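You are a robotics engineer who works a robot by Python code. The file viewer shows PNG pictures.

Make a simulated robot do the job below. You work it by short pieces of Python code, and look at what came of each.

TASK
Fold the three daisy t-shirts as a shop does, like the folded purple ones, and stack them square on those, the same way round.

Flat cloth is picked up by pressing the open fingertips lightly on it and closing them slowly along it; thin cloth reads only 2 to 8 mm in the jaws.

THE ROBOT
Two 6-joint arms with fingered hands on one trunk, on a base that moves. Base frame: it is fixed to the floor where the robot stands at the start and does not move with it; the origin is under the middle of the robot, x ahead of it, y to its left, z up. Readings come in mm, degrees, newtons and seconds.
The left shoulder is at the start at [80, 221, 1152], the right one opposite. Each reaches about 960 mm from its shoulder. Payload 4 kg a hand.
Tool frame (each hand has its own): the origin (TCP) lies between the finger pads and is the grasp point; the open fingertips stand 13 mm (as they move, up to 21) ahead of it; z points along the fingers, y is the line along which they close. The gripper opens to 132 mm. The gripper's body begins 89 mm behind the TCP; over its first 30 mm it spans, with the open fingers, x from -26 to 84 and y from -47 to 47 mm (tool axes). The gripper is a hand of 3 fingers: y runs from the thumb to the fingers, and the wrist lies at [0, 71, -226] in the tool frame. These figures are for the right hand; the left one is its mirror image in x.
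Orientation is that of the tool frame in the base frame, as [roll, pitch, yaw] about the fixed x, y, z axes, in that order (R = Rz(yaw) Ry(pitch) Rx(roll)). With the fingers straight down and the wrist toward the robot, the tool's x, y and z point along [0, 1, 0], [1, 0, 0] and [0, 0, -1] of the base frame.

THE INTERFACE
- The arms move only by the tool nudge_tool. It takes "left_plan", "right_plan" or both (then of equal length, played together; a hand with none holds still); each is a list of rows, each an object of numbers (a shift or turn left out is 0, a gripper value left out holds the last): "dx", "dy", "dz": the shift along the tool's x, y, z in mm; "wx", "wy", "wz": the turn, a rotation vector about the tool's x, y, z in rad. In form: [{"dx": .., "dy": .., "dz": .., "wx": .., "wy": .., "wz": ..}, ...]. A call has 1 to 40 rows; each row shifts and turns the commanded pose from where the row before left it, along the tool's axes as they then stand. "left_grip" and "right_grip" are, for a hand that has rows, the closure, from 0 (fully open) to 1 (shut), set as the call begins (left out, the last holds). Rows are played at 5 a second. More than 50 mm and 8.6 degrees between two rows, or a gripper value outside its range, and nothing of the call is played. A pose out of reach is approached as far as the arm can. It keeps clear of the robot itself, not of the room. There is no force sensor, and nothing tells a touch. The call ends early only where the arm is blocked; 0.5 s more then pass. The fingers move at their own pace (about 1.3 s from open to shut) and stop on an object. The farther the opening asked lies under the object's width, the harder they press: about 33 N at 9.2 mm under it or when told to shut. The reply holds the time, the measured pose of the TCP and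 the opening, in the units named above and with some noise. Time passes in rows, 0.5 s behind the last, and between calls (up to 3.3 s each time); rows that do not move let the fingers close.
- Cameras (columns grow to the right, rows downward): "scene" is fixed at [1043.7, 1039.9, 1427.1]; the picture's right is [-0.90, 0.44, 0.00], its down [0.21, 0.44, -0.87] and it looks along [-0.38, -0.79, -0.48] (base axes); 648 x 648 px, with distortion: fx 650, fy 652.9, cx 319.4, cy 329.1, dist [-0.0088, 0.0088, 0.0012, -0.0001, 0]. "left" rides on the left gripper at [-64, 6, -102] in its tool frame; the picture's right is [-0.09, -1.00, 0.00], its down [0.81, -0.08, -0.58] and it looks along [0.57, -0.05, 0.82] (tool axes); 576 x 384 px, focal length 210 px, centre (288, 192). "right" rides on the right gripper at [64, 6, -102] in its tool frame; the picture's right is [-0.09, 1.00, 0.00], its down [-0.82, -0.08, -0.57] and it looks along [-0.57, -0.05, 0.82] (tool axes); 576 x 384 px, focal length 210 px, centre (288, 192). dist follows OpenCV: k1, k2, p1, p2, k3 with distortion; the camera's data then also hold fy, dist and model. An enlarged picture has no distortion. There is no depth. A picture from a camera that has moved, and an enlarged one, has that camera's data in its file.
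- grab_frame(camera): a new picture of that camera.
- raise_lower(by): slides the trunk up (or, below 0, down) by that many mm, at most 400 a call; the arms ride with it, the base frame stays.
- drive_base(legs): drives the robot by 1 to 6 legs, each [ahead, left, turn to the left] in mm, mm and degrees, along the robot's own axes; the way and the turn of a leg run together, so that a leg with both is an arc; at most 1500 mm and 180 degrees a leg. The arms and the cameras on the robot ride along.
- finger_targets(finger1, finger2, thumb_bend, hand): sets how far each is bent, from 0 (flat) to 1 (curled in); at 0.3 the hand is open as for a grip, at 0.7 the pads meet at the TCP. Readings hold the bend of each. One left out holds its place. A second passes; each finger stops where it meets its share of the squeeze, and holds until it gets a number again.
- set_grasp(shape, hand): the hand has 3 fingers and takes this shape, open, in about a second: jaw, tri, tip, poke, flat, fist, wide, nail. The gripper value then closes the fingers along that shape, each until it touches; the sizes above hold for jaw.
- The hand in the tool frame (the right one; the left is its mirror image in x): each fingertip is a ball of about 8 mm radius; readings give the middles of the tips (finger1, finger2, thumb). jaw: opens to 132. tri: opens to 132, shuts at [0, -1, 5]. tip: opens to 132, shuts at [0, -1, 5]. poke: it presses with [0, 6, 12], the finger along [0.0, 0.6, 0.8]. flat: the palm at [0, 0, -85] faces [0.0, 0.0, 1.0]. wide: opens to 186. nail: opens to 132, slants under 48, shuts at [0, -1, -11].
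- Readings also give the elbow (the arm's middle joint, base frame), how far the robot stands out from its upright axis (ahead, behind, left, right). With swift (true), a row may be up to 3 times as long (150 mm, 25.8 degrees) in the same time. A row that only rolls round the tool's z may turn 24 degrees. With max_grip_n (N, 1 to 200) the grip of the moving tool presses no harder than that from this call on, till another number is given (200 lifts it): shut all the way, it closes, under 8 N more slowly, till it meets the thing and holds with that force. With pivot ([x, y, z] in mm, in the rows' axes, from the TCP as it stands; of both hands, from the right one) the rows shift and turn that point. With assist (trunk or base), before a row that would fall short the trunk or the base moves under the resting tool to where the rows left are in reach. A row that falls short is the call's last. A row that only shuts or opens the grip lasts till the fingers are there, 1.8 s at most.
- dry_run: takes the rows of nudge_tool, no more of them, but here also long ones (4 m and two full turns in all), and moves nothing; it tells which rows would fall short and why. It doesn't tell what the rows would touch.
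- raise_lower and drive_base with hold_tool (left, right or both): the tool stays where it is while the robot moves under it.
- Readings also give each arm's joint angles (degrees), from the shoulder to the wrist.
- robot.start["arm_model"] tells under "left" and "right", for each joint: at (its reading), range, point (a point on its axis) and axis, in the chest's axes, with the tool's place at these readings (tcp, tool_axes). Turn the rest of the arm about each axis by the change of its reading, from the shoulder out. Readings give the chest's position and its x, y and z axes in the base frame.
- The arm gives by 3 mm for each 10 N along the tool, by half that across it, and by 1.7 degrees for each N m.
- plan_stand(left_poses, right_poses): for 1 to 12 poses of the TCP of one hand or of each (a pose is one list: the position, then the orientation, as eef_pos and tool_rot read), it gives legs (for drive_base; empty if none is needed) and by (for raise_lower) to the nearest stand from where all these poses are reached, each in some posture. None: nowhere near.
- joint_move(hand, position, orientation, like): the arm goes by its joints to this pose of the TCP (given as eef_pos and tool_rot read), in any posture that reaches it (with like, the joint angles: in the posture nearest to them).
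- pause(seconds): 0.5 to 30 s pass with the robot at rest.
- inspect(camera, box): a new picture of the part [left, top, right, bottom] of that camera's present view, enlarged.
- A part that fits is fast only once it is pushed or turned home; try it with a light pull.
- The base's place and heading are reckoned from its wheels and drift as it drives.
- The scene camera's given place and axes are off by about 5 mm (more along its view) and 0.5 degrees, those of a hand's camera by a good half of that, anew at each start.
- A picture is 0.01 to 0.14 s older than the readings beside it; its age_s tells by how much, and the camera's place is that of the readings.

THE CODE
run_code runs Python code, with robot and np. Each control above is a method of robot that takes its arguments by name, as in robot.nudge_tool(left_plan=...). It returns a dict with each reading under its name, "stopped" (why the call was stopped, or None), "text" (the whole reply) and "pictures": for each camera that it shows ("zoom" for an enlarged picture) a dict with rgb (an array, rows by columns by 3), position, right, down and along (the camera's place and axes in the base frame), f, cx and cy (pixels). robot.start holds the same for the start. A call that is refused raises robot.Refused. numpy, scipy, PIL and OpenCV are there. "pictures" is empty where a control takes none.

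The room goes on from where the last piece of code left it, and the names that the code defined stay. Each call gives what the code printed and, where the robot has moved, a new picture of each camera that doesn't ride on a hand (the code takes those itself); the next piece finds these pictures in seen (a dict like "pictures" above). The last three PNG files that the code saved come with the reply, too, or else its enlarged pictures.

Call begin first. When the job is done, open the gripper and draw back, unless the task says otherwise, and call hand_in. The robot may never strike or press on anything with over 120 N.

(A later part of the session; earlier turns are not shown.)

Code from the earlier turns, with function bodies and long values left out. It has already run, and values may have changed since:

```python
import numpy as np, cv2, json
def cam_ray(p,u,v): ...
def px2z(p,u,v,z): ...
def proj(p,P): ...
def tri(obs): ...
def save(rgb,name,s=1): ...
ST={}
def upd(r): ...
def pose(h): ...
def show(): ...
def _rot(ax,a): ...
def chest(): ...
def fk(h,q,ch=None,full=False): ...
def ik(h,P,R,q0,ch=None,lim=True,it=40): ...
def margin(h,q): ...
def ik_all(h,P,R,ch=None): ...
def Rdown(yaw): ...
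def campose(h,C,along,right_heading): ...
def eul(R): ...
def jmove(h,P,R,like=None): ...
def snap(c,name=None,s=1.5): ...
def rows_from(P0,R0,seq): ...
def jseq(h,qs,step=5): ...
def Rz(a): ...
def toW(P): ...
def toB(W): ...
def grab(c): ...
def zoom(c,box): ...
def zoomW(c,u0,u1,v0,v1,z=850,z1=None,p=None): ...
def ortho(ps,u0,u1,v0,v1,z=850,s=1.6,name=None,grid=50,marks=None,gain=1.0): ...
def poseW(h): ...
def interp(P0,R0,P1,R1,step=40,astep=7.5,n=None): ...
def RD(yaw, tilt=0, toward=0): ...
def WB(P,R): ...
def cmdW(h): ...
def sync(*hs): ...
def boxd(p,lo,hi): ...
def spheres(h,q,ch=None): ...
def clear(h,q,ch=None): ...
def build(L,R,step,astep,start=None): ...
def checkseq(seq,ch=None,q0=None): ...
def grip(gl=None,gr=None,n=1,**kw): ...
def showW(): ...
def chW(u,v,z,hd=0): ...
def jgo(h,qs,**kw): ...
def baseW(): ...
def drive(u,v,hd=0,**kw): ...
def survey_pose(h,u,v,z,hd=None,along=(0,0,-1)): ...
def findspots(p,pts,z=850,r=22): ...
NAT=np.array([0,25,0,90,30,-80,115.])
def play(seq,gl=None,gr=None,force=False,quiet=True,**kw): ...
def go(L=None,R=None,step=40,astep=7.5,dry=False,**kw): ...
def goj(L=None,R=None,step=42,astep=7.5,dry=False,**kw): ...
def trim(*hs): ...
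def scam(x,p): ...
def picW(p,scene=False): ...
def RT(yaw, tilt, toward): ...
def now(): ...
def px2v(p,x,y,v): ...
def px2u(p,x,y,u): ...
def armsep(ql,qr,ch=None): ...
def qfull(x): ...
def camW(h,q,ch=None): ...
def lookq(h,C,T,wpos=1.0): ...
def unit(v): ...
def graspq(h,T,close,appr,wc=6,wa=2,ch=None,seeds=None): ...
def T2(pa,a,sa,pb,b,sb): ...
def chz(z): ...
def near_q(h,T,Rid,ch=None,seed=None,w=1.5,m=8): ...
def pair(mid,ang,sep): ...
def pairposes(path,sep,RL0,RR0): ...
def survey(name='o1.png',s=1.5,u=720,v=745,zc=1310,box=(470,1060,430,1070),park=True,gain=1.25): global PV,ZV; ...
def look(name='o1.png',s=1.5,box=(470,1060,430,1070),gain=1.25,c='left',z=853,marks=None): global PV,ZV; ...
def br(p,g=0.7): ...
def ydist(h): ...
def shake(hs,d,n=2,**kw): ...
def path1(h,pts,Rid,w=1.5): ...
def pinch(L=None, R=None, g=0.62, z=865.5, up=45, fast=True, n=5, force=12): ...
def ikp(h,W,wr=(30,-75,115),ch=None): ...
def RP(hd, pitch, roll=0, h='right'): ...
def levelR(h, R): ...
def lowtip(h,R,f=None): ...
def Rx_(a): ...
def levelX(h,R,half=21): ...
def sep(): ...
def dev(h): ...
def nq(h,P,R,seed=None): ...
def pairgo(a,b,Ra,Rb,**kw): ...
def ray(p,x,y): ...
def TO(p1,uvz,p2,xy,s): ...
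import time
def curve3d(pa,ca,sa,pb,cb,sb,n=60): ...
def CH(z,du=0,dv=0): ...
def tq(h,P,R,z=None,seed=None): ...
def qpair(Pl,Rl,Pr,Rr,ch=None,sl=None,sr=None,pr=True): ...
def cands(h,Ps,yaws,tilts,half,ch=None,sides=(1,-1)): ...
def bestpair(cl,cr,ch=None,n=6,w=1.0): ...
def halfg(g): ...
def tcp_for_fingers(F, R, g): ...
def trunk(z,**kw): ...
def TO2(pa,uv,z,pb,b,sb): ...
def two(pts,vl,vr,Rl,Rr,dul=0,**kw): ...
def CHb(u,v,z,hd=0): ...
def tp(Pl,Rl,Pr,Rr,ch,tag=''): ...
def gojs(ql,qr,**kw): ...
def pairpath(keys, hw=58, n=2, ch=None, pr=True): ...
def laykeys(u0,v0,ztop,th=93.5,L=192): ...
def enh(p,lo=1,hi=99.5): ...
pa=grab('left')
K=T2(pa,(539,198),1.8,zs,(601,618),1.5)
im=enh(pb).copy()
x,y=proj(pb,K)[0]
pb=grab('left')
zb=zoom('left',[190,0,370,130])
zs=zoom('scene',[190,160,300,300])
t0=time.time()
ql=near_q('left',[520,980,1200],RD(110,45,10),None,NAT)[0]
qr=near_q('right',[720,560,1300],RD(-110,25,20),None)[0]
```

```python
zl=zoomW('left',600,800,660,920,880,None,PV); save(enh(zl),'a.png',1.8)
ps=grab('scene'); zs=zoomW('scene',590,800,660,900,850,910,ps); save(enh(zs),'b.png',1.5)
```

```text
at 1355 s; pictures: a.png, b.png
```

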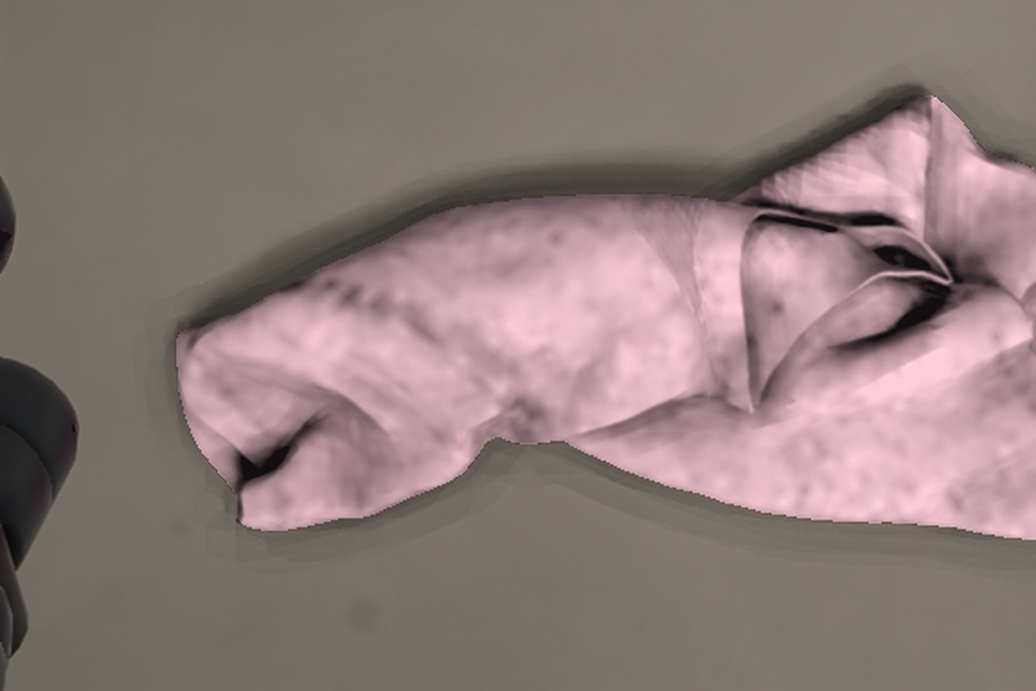

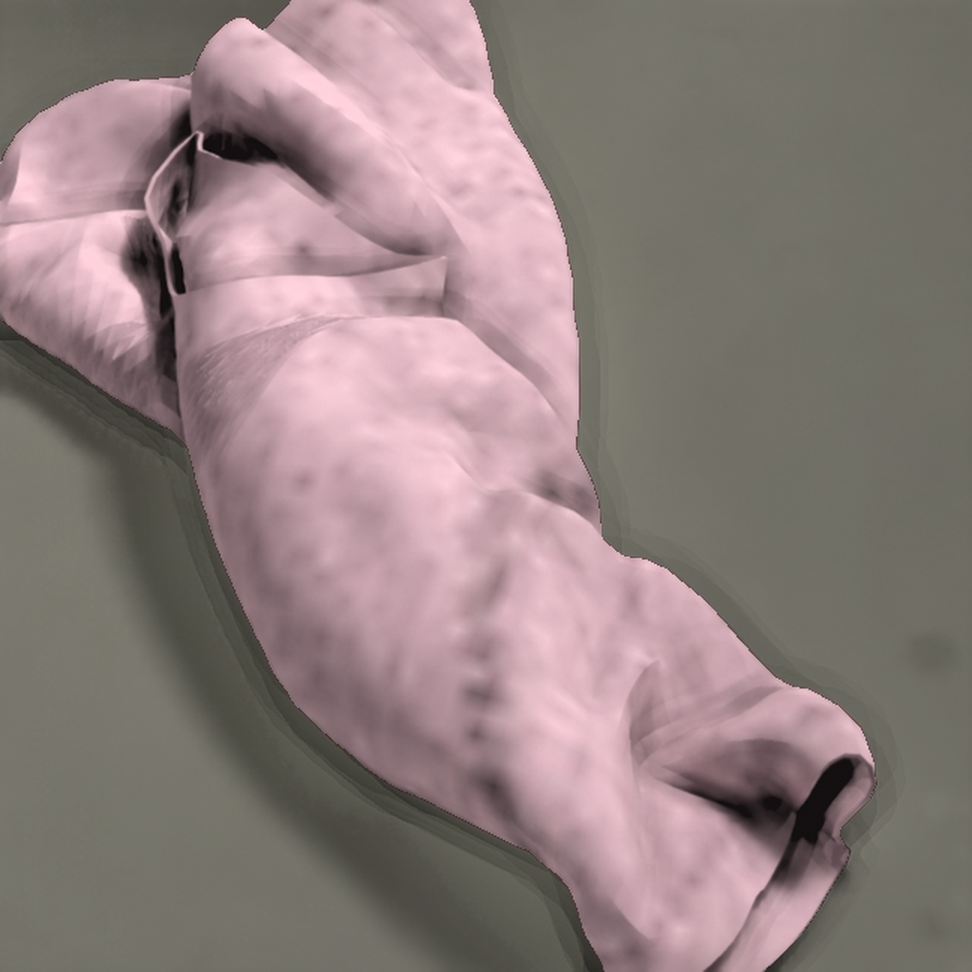

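```python
A=T2(zl,(752,410),1.8,zs,(445,258),1.5)
B=T2(zl,(524,418),1.8,zs,(566,490),1.5)
C=T2(zl,(347,293),1.8,zs,(480,693),1.5)
D=T2(zl,(240,522),1.8,zs,(872,775),1.5)
E=T2(zl,(556,237),1.8,zs,(302,480),1.5)
for y in(-100,-120,-140): print(y,tq('right',[680,792,875],RD(y,15,y+180),1450),tq('right',[680,792,875],RD(y,15,y+180),1400))
```

```text
[695.  709.  887.9] [4.5, 4.5]
[672.3 791.2 880.1] [4.9, 4.9]
[700.6 860.7 894.4] [4.5, 4.5]
[612.1 882.8 872.9] [4.2, 4.2]
[737.7 794.1 899.8] [4.4, 4.4]
-100 [-35  38  41  52 -48 109] e0 a0 (47, 'fing/tops') [-35  35  54  46 -55 119] e0 a0 (46, 'fing/tops')
-120 [-38  32  52  33 -35 138] e0 a1 (46, 'fing/tops') [-38  30  63  28 -44 146] e0 a1 (46, 'fing/tops')
-140 [-40  29  55  16 -29 164] e0 a8 (45, 'fing/tops') [-40  28  66  16 -38 164] e0 a10 (44, 'fing/tops')
at 1355 s; pictures: none, as the robot has not moved
```

```python
t0=time.time()
goj(L=near_q('left',[520,960,1150],RD(110,45,10),None,NAT)[0],step=48,astep=8.3,gl=0.3)
trunk(1460)
Rr=RD(-122,12,55)
goj(R=near_q('right',[678,802,950],Rr,None,NAT)[0],gr=0.72,step=48,astep=8.3)
go(R=[([681,804,882],Rr)],step=25)
grip(gr=1.0,n=6,max_grip_n=20)
print(ydist('right'))
go(R=path1('right',[[685,780,980],[690,720,1120],[700,670,1235]],[Rr,RD(-120,18,40),RD(-120,22,30)]),step=48,astep=8)
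trunk(1572)
goj(L=near_q('left',[550,800,1050],RP(-38,12,0,'left'),None,[36,-10,0,89,73,-107,-5])[0],step=48,astep=8.3)
print(ydist('right'));showW()
pa=grab('left'); save(enh(pa),'a.png',1.8)
ps=grab('scene'); zs=zoomW('scene',580,820,670,670,880,1360,ps); save(enh(zs),'b.png',1.5)
print(time.time()-t0)
```

```text
[15.2 16.3]
[11.4 11.4]
left [ 551.6  799.9 1051.2] cmd [ 550.  800. 1050.] yaw 62 z [ 86. -45. -24.] gap 91.0 q [  41.  -13.   94.   74. -107.   -6.]
right [ 701.7  670.5 1345.4] cmd [ 701.7  669.  1345.5] yaw -118 z [ 32.  19. -93.] gap 0.3 q [-29.  34. 108.  20. -85. 153.]
t 1373.9 base [ 91.6 552.7] -0.4 chest z 1571.8
177.8646423816681
at 1376 s; pictures: scene, a.png, b.png
```

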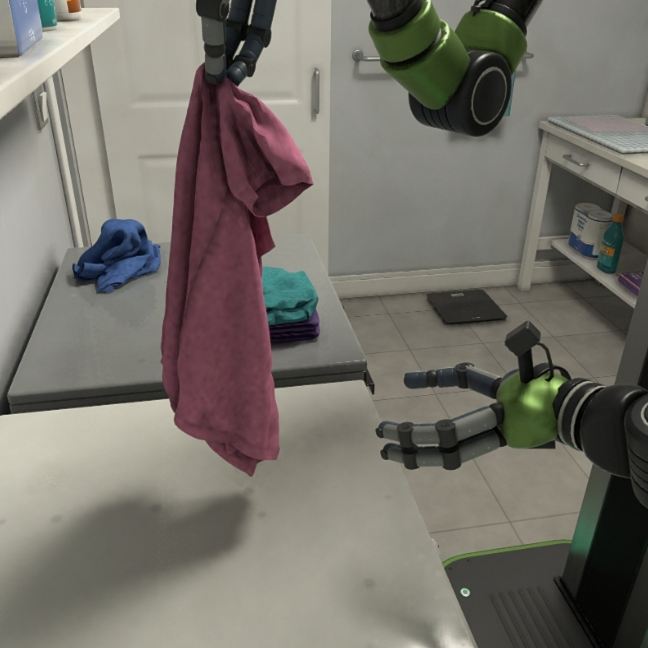

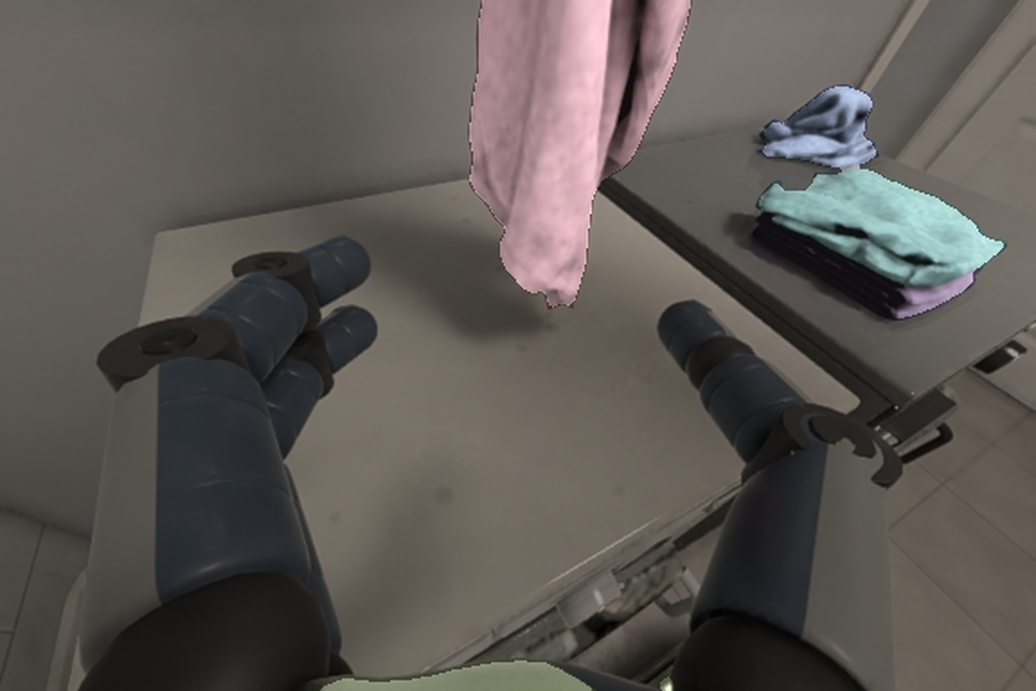

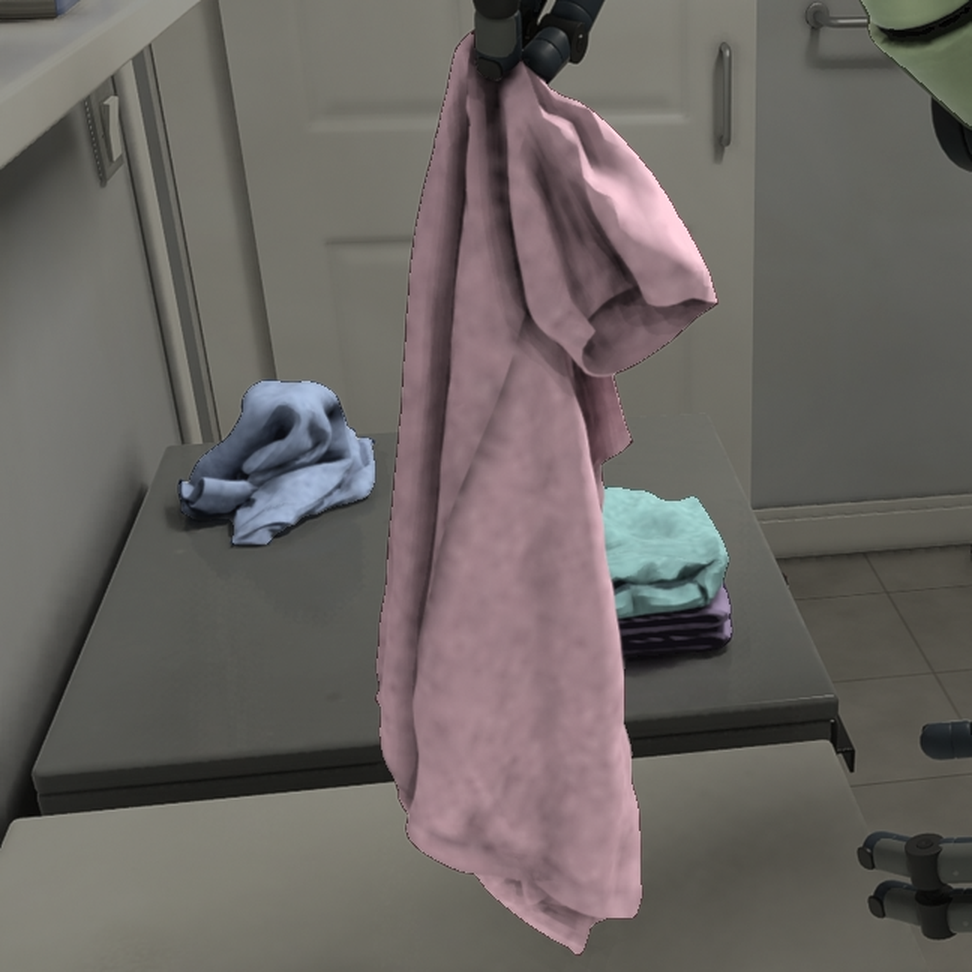

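```python
za=zoom('left',[215,0,395,180]); save(enh(za),'a.png',1.8)
zs=zoom('scene',[140,300,300,490]); save(enh(zs),'b.png',1.4)
```

```text
at 1381 s; pictures: a.png, b.png
```

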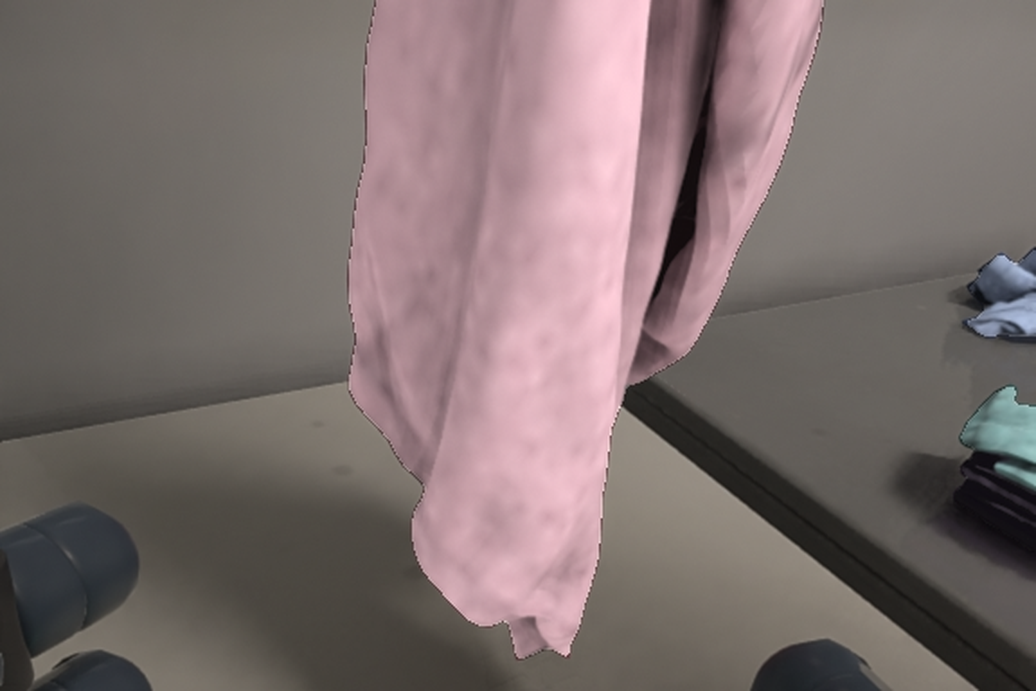

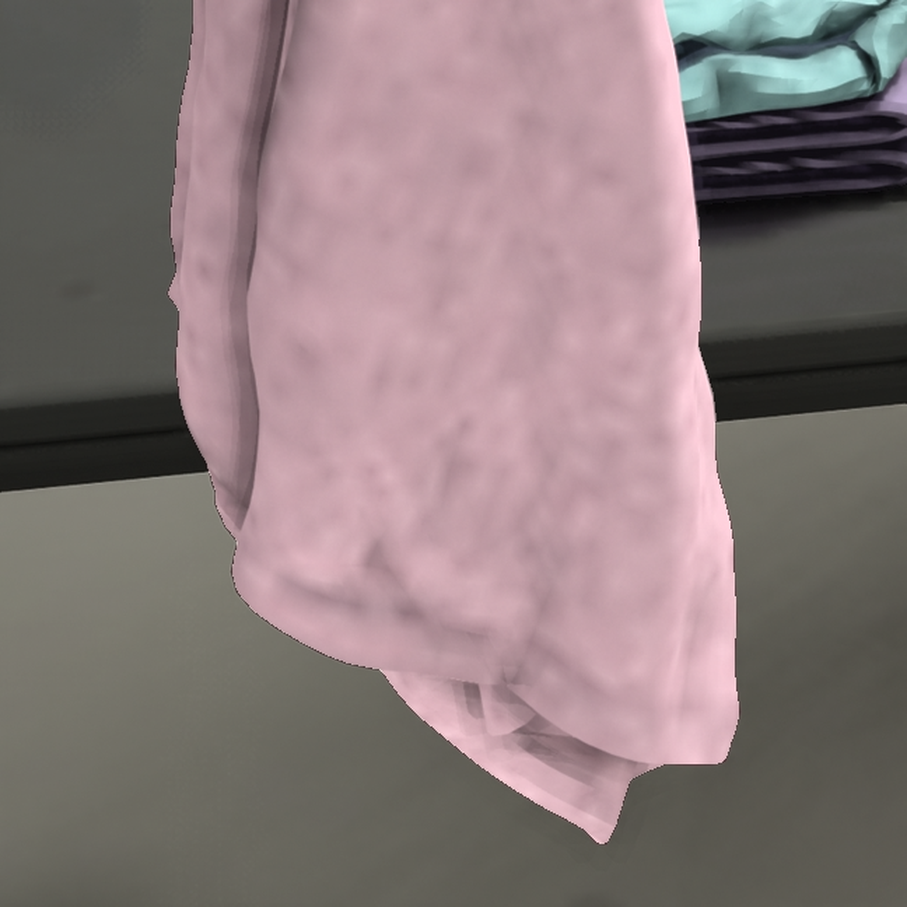

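```python
H=T2(za,(508,622),1.8,zs,(510,682),1.4);print(np.linalg.norm(H-poseW('right')[0]))
F1=T2(za,(570,655),1.8,zs,(724,763),1.4)
F2=T2(za,(413,530),1.8,zs,(234,585),1.4)
F3=T2(za,(518,658),1.8,zs,(604,843),1.4)
F4=T2(za,(480,626),1.8,zs,(400,672),1.4)
curve3d(za,[(415,545),(440,592),(470,622),(500,624),(518,658),(545,650),(570,656)],1.8,zs,[(234,585),(300,645),(380,670),(505,682),(560,735),(640,762),(724,763)],1.4)
```

```text
[707.  680.9 918. ] [15.0, 15.0]
427.56194146190126
[662.8 686.7 913.7] [4.9, 4.9]
[765.2 694.5 948.9] [29.9, 29.9]
[692.9 688.8 890.5] [2.0, 2.0]
[729.  678.7 910.9] [25.6, 25.6]
(415, 545) [(array([580., 742.]), array([698., 737., 962.]), np.float64(0.4))]
(440, 592) [(array([641., 762.]), array([685., 733., 950.]), np.float64(0.3))]
(470, 622) [(array([687., 763.]), array([673., 726., 942.]), np.float64(0.3)), (array([696., 763.]), array([671., 727., 944.]), np.float64(0.3))]
(500, 624) [(array([650., 762.]), array([681., 708., 929.]), np.float64(0.1))]
(518, 658) [(array([724., 763.]), array([663., 709., 927.]), np.float64(0.3))]
(545, 650) [(array([660., 762.]), array([677., 686., 910.]), np.float64(0.1))]
(570, 656) [(array([632., 759.]), array([683., 668., 895.]), np.float64(0.6)), (array([641., 762.]), array([681., 669., 897.]), np.float64(0.6))]
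at 1381 s; pictures: none, as the robot has not moved
```

```python
t0=time.time()
qr=near_q('right',[700,630,1345],RD(-78,32,38),None)[0]
ql=near_q('left',[590,770,1010],RP(-45,12,0,'left'),None)[0]
gojs(ql,qr,gl=0.5)
upd(robot.pause(seconds=1.5))
pa=grab('left'); za=zoom('left',[190,20,410,240]); save(enh(za),'a.png',1.8)
ps=grab('scene'); zs=zoom('scene',[150,290,320,490]); save(enh(zs),'b.png',1.4)
print(time.time()-t0)
```

```text
sep (249, 'elbow/elbow')
122.9891471862793
at 1389 s; pictures: scene, a.png, b.png
```

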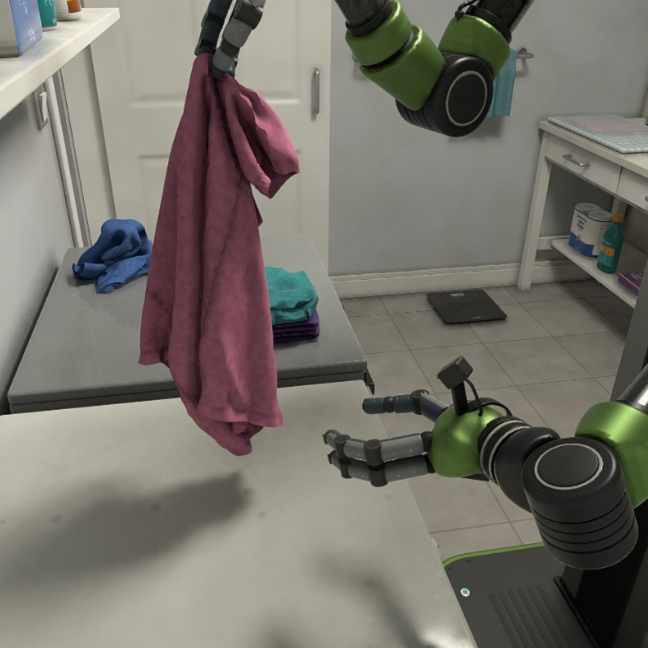

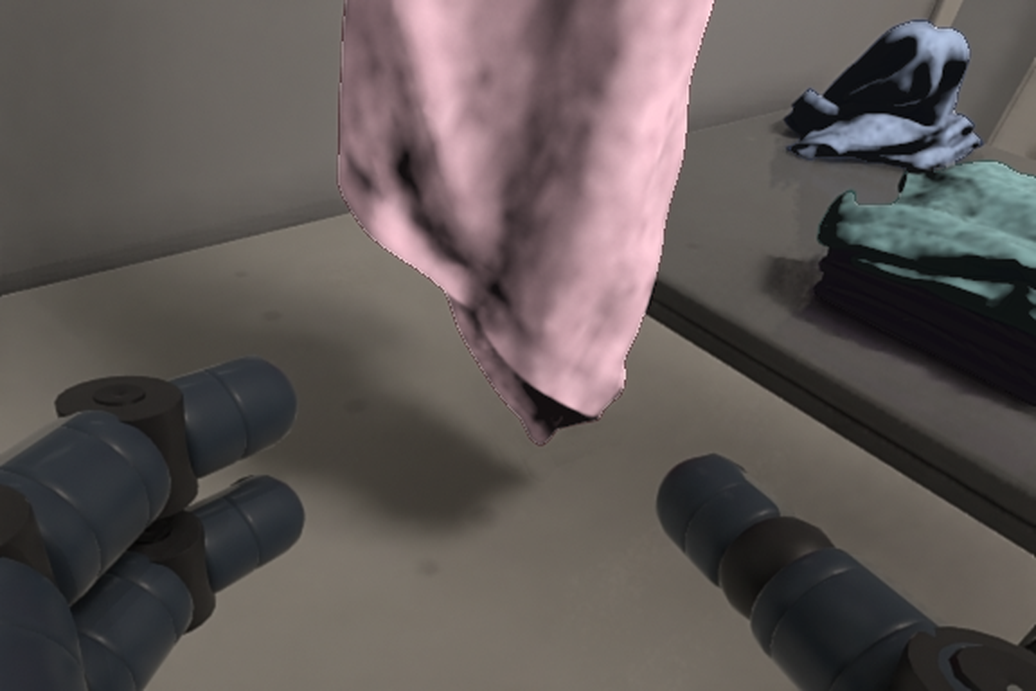

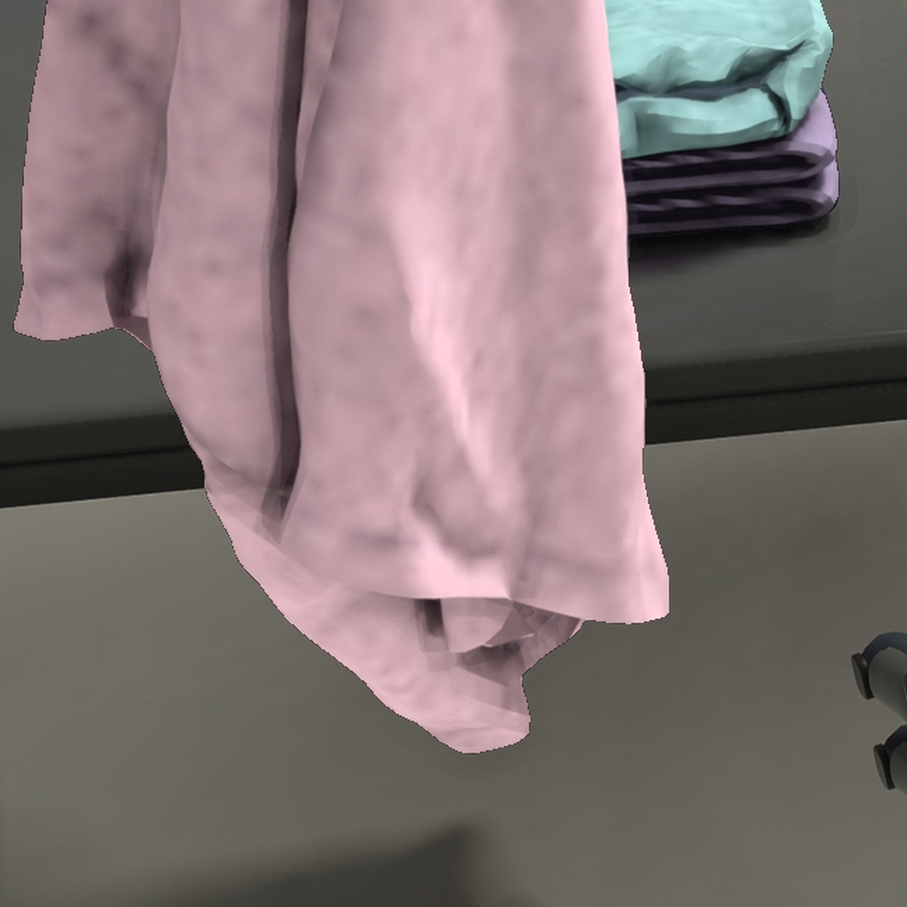

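```python
z1=zoom('scene',[180,160,290,290]); save(enh(z1,3,99),'a.png',1.4)
z2=zoom('scene',[180,280,290,430]); save(enh(z2,3,99),'b.png',1.4)
```

```text
at 1394 s; pictures: a.png, b.png
```

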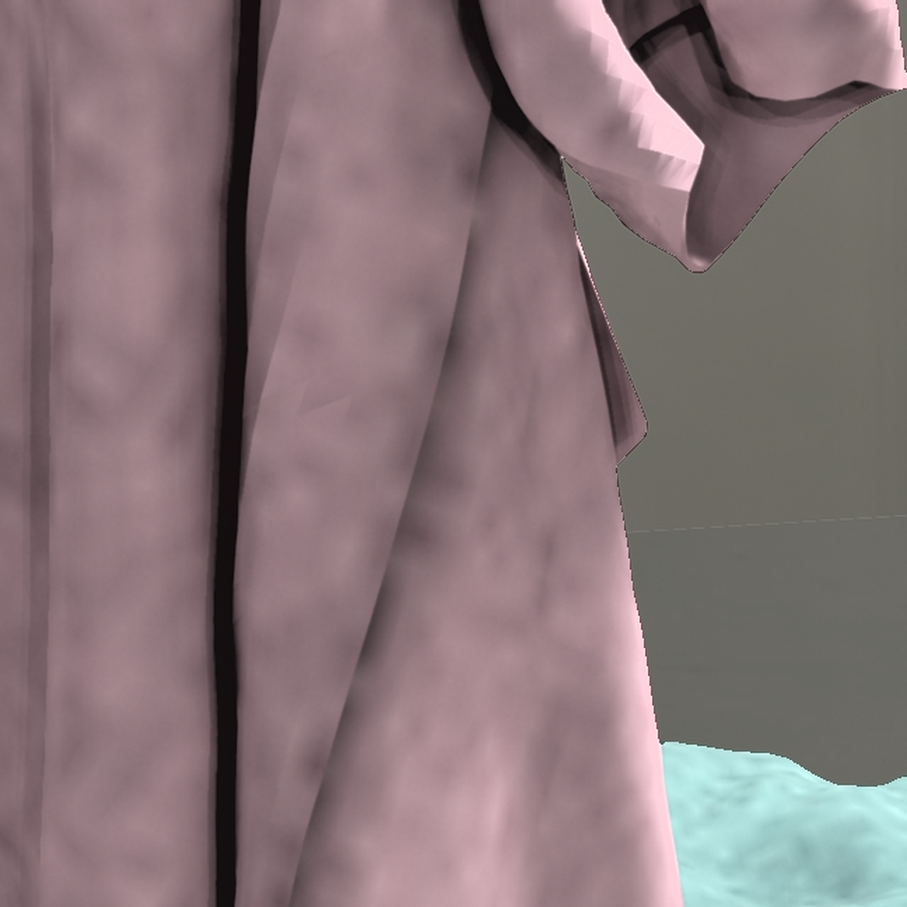

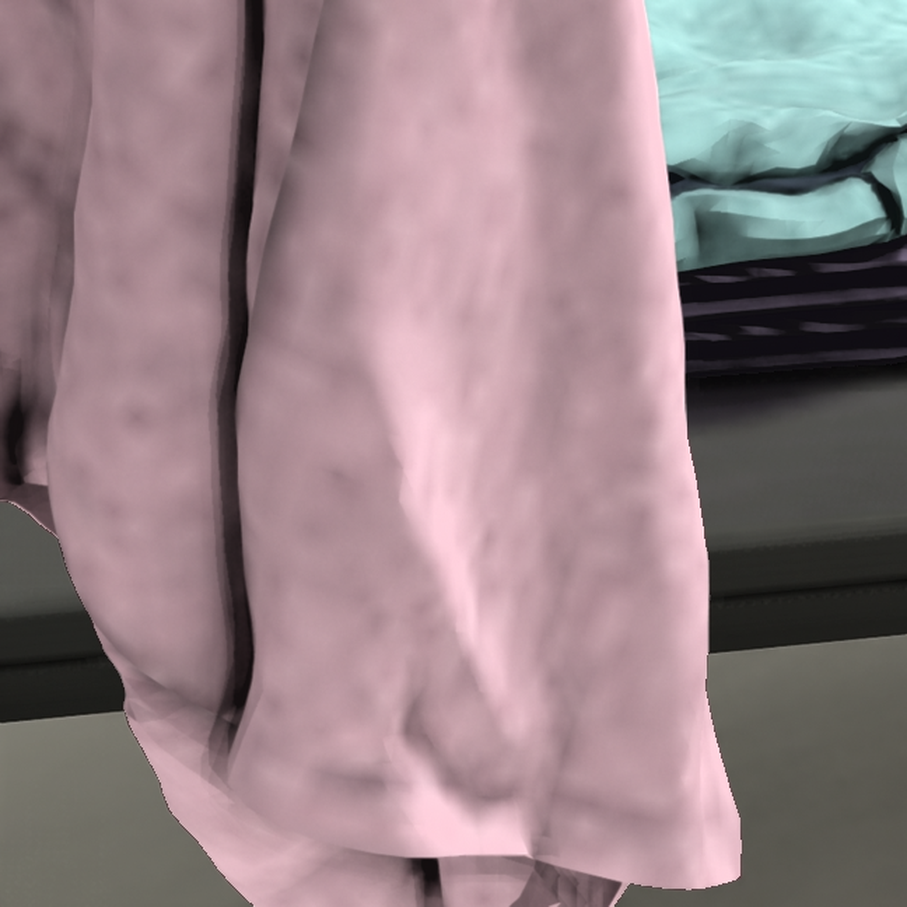

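```python
t0=time.time()
qr,R_,e,an=near_q('right',[690,600,1345],RD(-15,45,60),None);print(an)
ql=near_q('left',[600,770,1020],RP(-52,14,0,'left'),None)[0]
gojs(ql,qr,gl=0.5)
upd(robot.pause(seconds=1.5))
pa=grab('left'); za=zoom('left',[170,20,430,240]); save(enh(za),'a.png',1.8)
ps=grab('scene'); zs=zoom('scene',[160,240,340,470]); save(enh(zs),'b.png',1.4);showW()
print(time.time()-t0)
```

```text
21.318323540825297
sep (290, 'elbow/elbow')
left [ 599.5  770.3 1021.8] cmd [ 600.  770. 1020.] yaw 50 z [ 75. -60. -27.] gap 65.7 q [  32.   -2.   80.   71. -107.  -11.]
right [ 690.   599.9 1345.7] cmd [ 690.  600. 1345.] yaw -36 z [ 58.  65. -49.] gap 0.3 q [ -10.   24.  114.   66. -107.   57.]
t 1401.9 base [ 91.6 552.7] -0.4 chest z 1572.4
164.90906167030334
at 1403 s; pictures: scene, a.png, b.png
```

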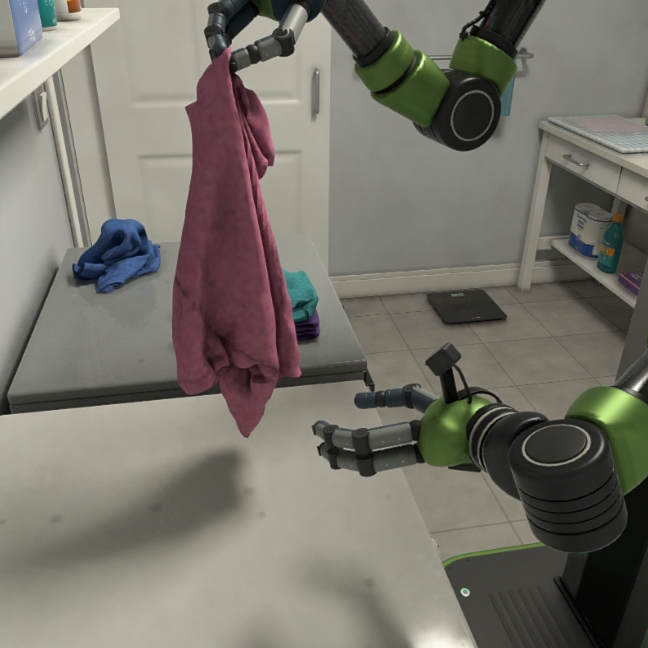

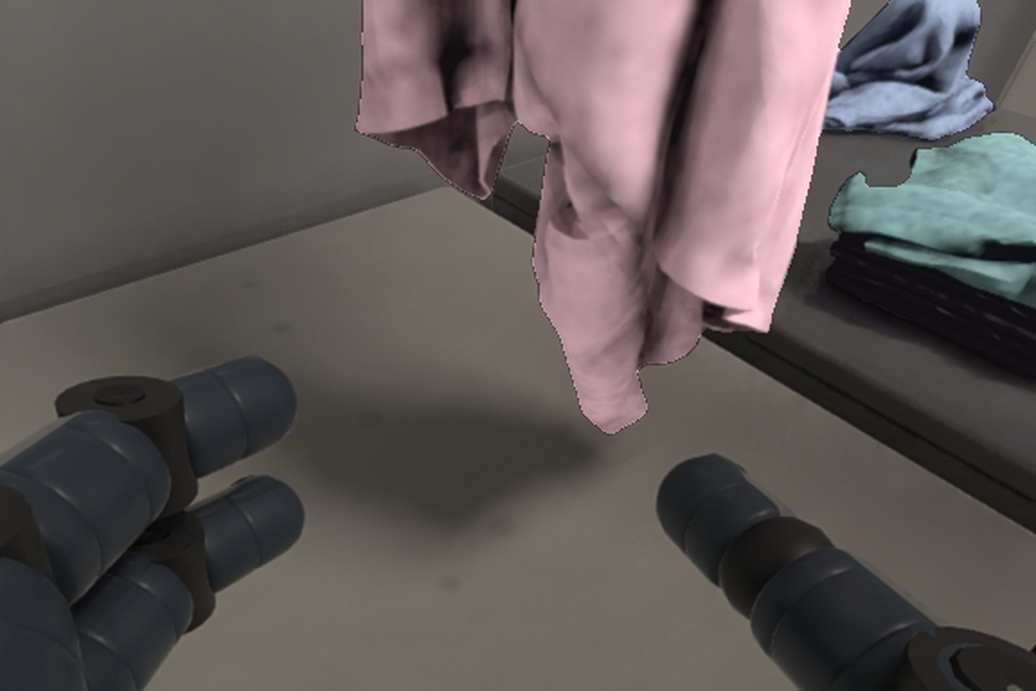

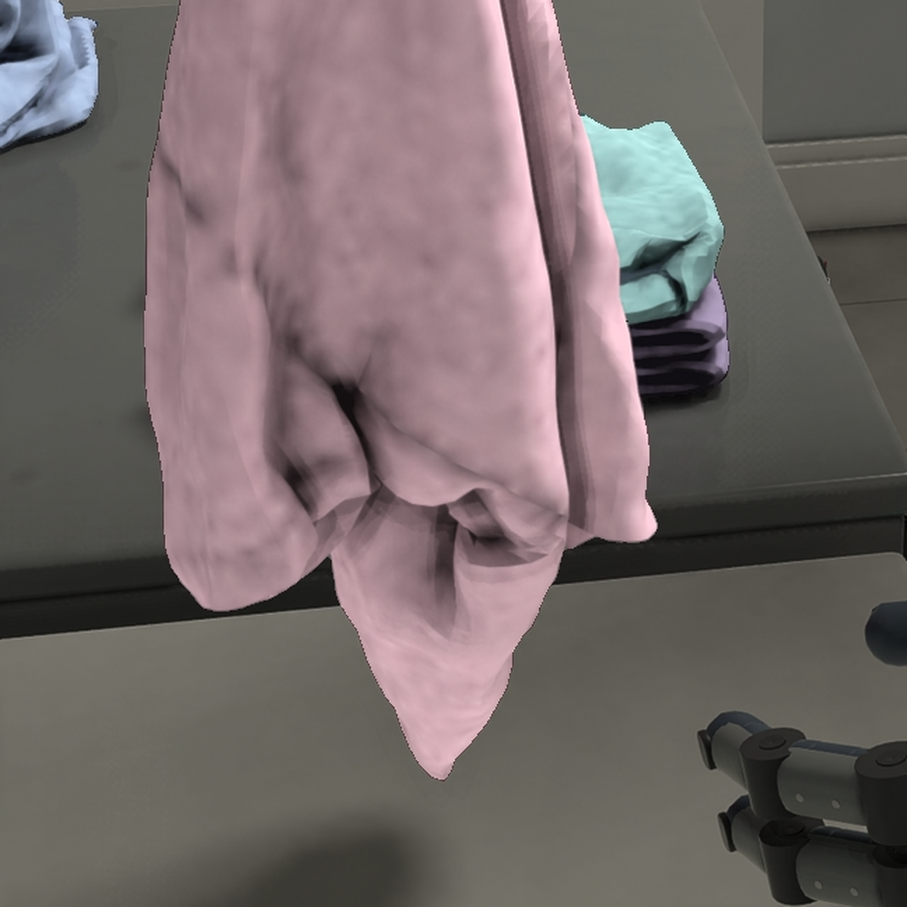

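```python
F1=T2(za,(755,313),1.8,zs,(652,535),1.4)
F2=T2(za,(660,268),1.8,zs,(570,522),1.4)
curve3d(za,[(660,268),(680,287),(705,300),(730,308),(755,313)],1.8,zs,[(540,500),(570,524),(600,537),(645,541),(657,525)],1.4)
T2(za,(610,433),1.8,zs,(441,779),1.4)
curve3d(za,[(690,40),(665,140),(645,215)],1.8,zs,[(500,0),(530,160),(555,320),(565,500)],1.4)
```

```text
[ 625.4  650.  1003. ] [2.5, 2.5]
[ 651.3  662.6 1013.7] [1.6, 1.6]
(660, 268) [(array([588., 532.]), array([ 647.,  670., 1016.]), np.float64(0.0)), (array([603., 537.]), array([ 643.,  675., 1019.]), np.float64(1.3)), (array([607., 538.]), array([ 642.,  677., 1020.]), np.float64(1.4)), (array([610., 538.]), array([ 642.,  678., 1020.]), np.float64(1.4)), (array([614., 538.]), array([ 641.,  679., 1021.]), np.float64(1.6)), (array([619., 539.]), array([ 640.,  681., 1022.]), np.float64(1.7)), (array([624., 539.]), array([ 638.,  683., 1023.]), np.float64(1.8)), (array([628., 539.]), array([ 637.,  684., 1024.]), np.float64(2.0)), (array([633., 540.]), array([ 636.,  686., 1025.]), np.float64(2.1)), (array([635., 540.]), array([ 636.,  687., 1025.]), np.float64(2.1)), (array([640., 541.]), array([ 635.,  688., 1026.]), np.float64(2.3)), (array([654., 529.]), array([ 631.,  693., 1030.]), np.float64(0.1))]
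(680, 287) [(array([598., 536.]), array([ 643.,  663., 1010.]), np.float64(0.0)), (array([605., 537.]), array([ 642.,  666., 1011.]), np.float64(0.3)), (array([610., 538.]), array([ 640.,  667., 1012.]), np.float64(0.4)), (array([614., 538.]), array([ 639.,  669., 1013.]), np.float64(0.6)), (array([619., 539.]), array([ 638.,  671., 1014.]), np.float64(0.7)), (array([624., 539.]), array([ 637.,  673., 1015.]), np.float64(0.8)), (array([628., 539.]), array([ 636.,  675., 1016.]), np.float64(1.0)), (array([633., 540.]), array([ 635.,  676., 1017.]), np.float64(1.1)), (array([637., 540.]), array([ 634.,  678., 1018.]), np.float64(1.3)), (array([642., 541.]), array([ 633.,  680., 1019.]), np.float64(1.4)), (array([651., 532.]), array([ 630.,  683., 1023.]), np.float64(0.1))]
(705, 300) [(array([594., 534.]), array([ 643.,  648., 1001.]), np.float64(0.1)), (array([596., 535.]), array([ 642.,  649., 1001.]), np.float64(0.1)), (array([603., 537.]), array([ 641.,  652., 1003.]), np.float64(0.6)), (array([607., 538.]), array([ 639.,  654., 1004.]), np.float64(0.7)), (array([612., 538.]), array([ 638.,  656., 1005.]), np.float64(0.8)), (array([617., 538.]), array([ 637.,  658., 1006.]), np.float64(1.0)), (array([621., 539.]), array([ 636.,  660., 1007.]), np.float64(1.1)), (array([626., 539.]), array([ 635.,  662., 1008.]), np.float64(1.3)), (array([630., 540.]), array([ 634.,  664., 1009.]), np.float64(1.4)), (array([635., 540.]), array([ 633.,  666., 1011.]), np.float64(1.6)), (array([640., 541.]), array([ 632.,  668., 1012.]), np.float64(1.7)), (array([653., 531.]), array([ 628.,  672., 1016.]), np.float64(0.1))]
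(730, 308) [(array([581., 529.]), array([644., 629., 990.]), np.float64(0.1)), (array([583., 530.]), array([644., 630., 991.]), np.float64(0.1)), (array([603., 537.]), array([639., 639., 995.]), np.float64(1.8)), (array([607., 538.]), array([638., 641., 997.]), np.float64(2.0)), (array([612., 538.]), array([637., 643., 998.]), np.float64(2.1)), (array([617., 538.]), array([636., 646., 999.]), np.float64(2.3)), (array([621., 539.]), array([ 635.,  648., 1000.]), np.float64(2.4)), (array([657., 525.]), array([ 626.,  663., 1012.]), np.float64(0.1))]
(755, 313) [(array([565., 520.]), array([647., 605., 979.]), np.float64(0.1)), (array([567., 522.]), array([646., 606., 979.]), np.float64(0.1)), (array([657., 525.]), array([ 624.,  652., 1006.]), np.float64(1.6))]
[692.1 614.4 891.3] [2.1, 2.1]
(690, 40) [(array([558., 380.]), array([ 654.,  670., 1068.]), np.float64(0.4))]
(665, 140) [(array([562., 440.]), array([ 654.,  670., 1048.]), np.float64(0.7))]
(645, 215) [(array([565., 500.]), array([ 654.,  673., 1030.]), np.float64(0.1))]
at 1403 s; pictures: none, as the robot has not moved
```

```python
t0=time.time()
Rg=RP(-25,22,0,'left')
go(L=path1('left',[[575,700,1022],[590,672,1020],[634,652,1019]],Rg),step=36,astep=8,gl=0.72)
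p1=grab('left'); save(br(p1,1.3),'a.png',1.3)
grip(gl=1.0,n=6,max_grip_n=20)
p2=grab('left'); save(br(p2,1.3),'b.png',1.3)
print(ydist('left'),sep())
print(time.time()-t0)
```

```text
[10.6 12.5] 334.34528559559504
93.68999814987183
at 1409 s; pictures: scene, a.png, b.png
```

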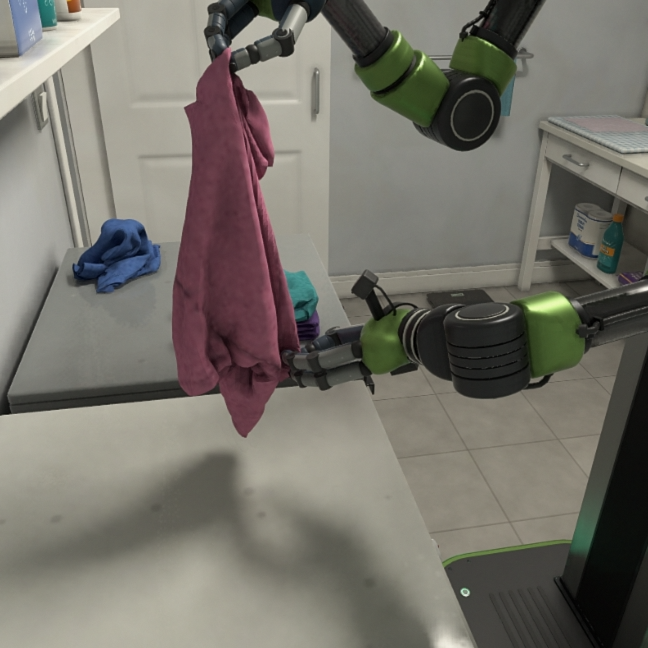

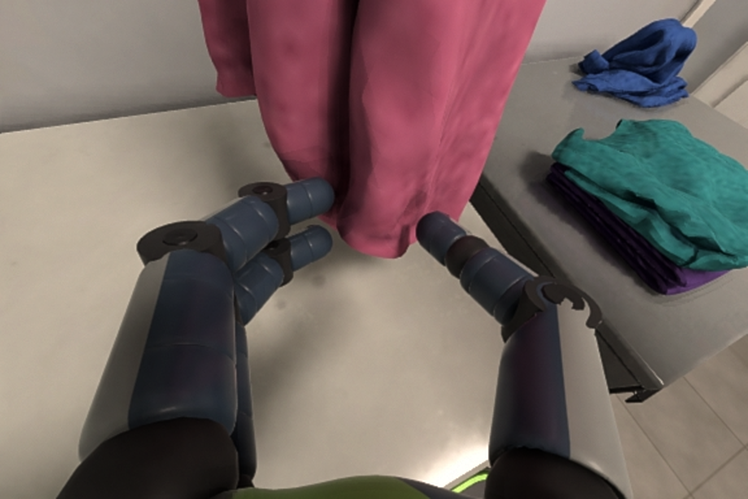

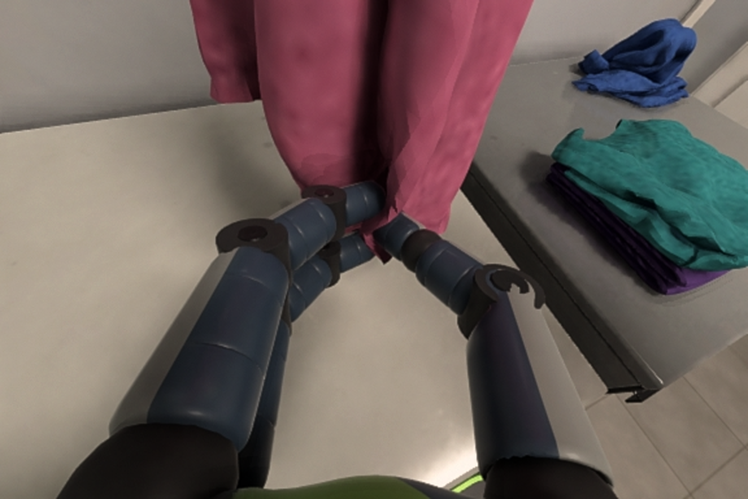

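```python
t0=time.time()
RLs=RD(62,42,-28);RRs=RD(-120,25,40)
ql,qr,A,B=qpair([660,858,1280],RLs,[660,522,1280],RRs,sl=NAT)
qa=np.array(ST['left_joint angles'],float);qb=np.array(ST['right_joint angles'],float)
print([round(np.linalg.norm(fk('left',qa+(ql-qa)*t)[0]-fk('right',qb+(qr-qb)*t)[0])) for t in np.linspace(0,1,7)])
gojs(ql,qr)
drive(-20,557)
print(dev('left'),dev('right'),ydist('left'),ydist('right'))
p1=grab('right'); save(br(p1,1.2),'a.png',1.3)
p2=grab('left'); save(br(p2,1.2),'b.png',1.3)
ps=grab('scene'); zs=zoomW('scene',460,650,500,880,880,1300,ps); save(br(zs,1.3),'c.png',1.4)
print(time.time()-t0)
```

```text
L [  31.    9.  123.   70. -107.   65.] 0 19 (161, 'tip/shelf') R [-10.  16. 123.  39. -85. 143.] 0 0 (123, 'cam/shelf') (247, 'thumb/thumb')
[333, 275, 241, 238, 261, 296, 336]
sep (166, 'cam/thumb')
base [-20.  559.5  -0.4]
[0. 0. 0.] [0. 0. 0.] [10.6 10.5] [10.8 11.3]
158.79457712173462
at 1418 s; pictures: scene, a.png, b.png, c.png
```

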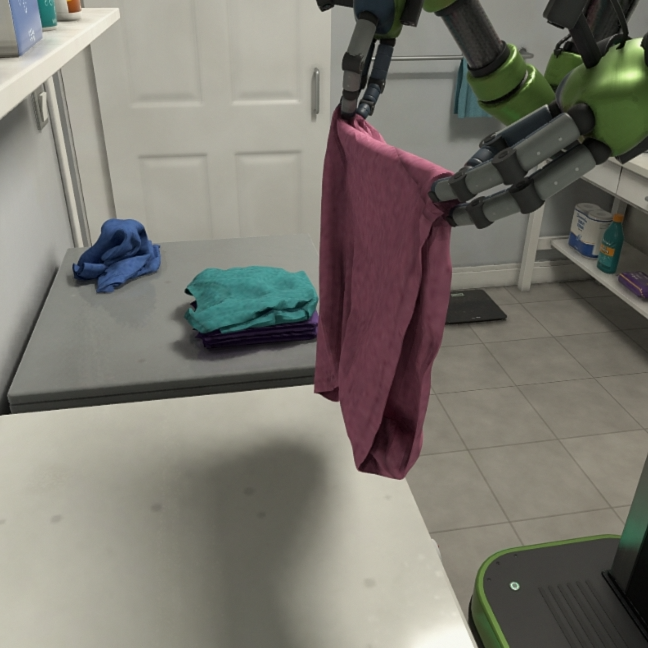

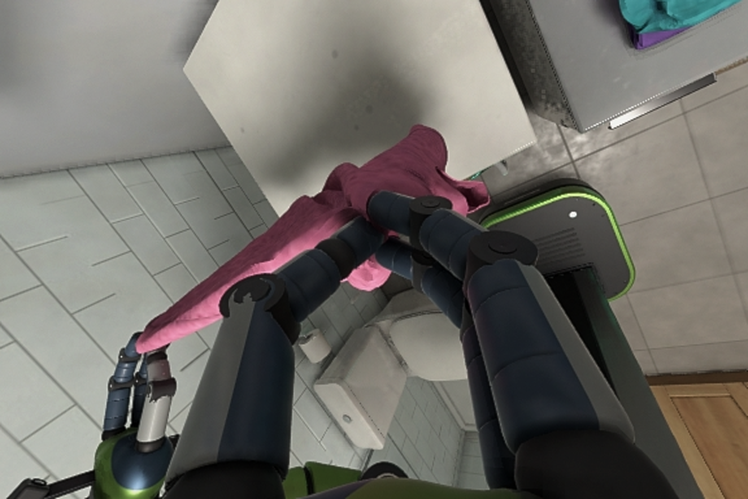

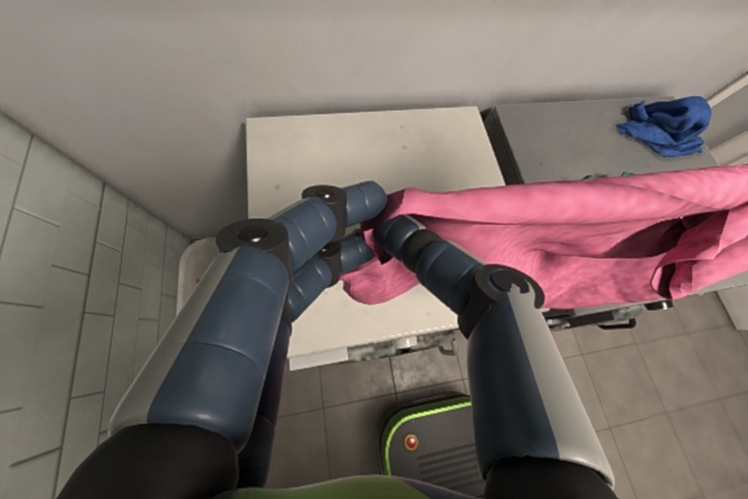

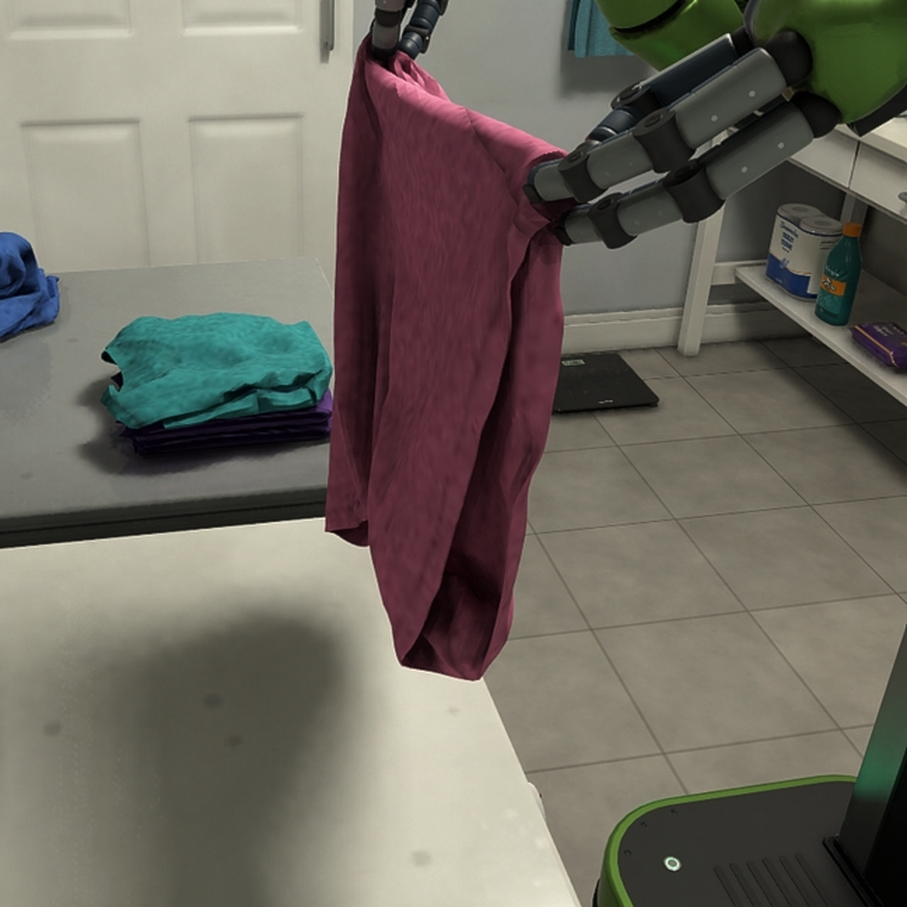

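```python
t0=time.time()
trunk(1540)
RLs=RD(62,45,-25);RRs=RD(-130,25,30)
two([(485,1225),(485,1185),(545,1145),(615,1088),(685,1040)],858,522,RLs,RRs,step=44,astep=8)
drive(95,557)
trunk(1440)
two([(840,915),(865,890)],860,520,RLs,RD(-135,25,35),step=30,astep=8)
print(dev('left'),dev('right'),ydist('left'),ydist('right'))
Pl,Rl=cmdW('left');Pr,Rr=cmdW('right')
grip(gl=0.62,gr=0.62,n=3)
go(L=path1('left',[Pl+[8,25,20],Pl+[-20,40,90]],Rl),R=path1('right',[Pr+[10,-10,25],Pr+[-30,-25,90]],Rr),step=45)
gojs(near_q('left',[680,730,1200],RD(100,35,0),None,NAT)[0],near_q('right',[600,380,1030],RD(-120,15,20),None,NAT)[0],gl=0.0)
look('o1.png',1.8,(480,960,420,950),z=858)
print(time.time()-t0)
```

```text
base [ 95.5 557.3   0. ]
[ 1.7  0.9 -2.1] [-0.3  0.9  1.1] [11.1 11. ] [10.8 11.3]
sep (263, 'thumb/hand')
207.3528561592102
at 1438 s; pictures: scene, o1.png
```

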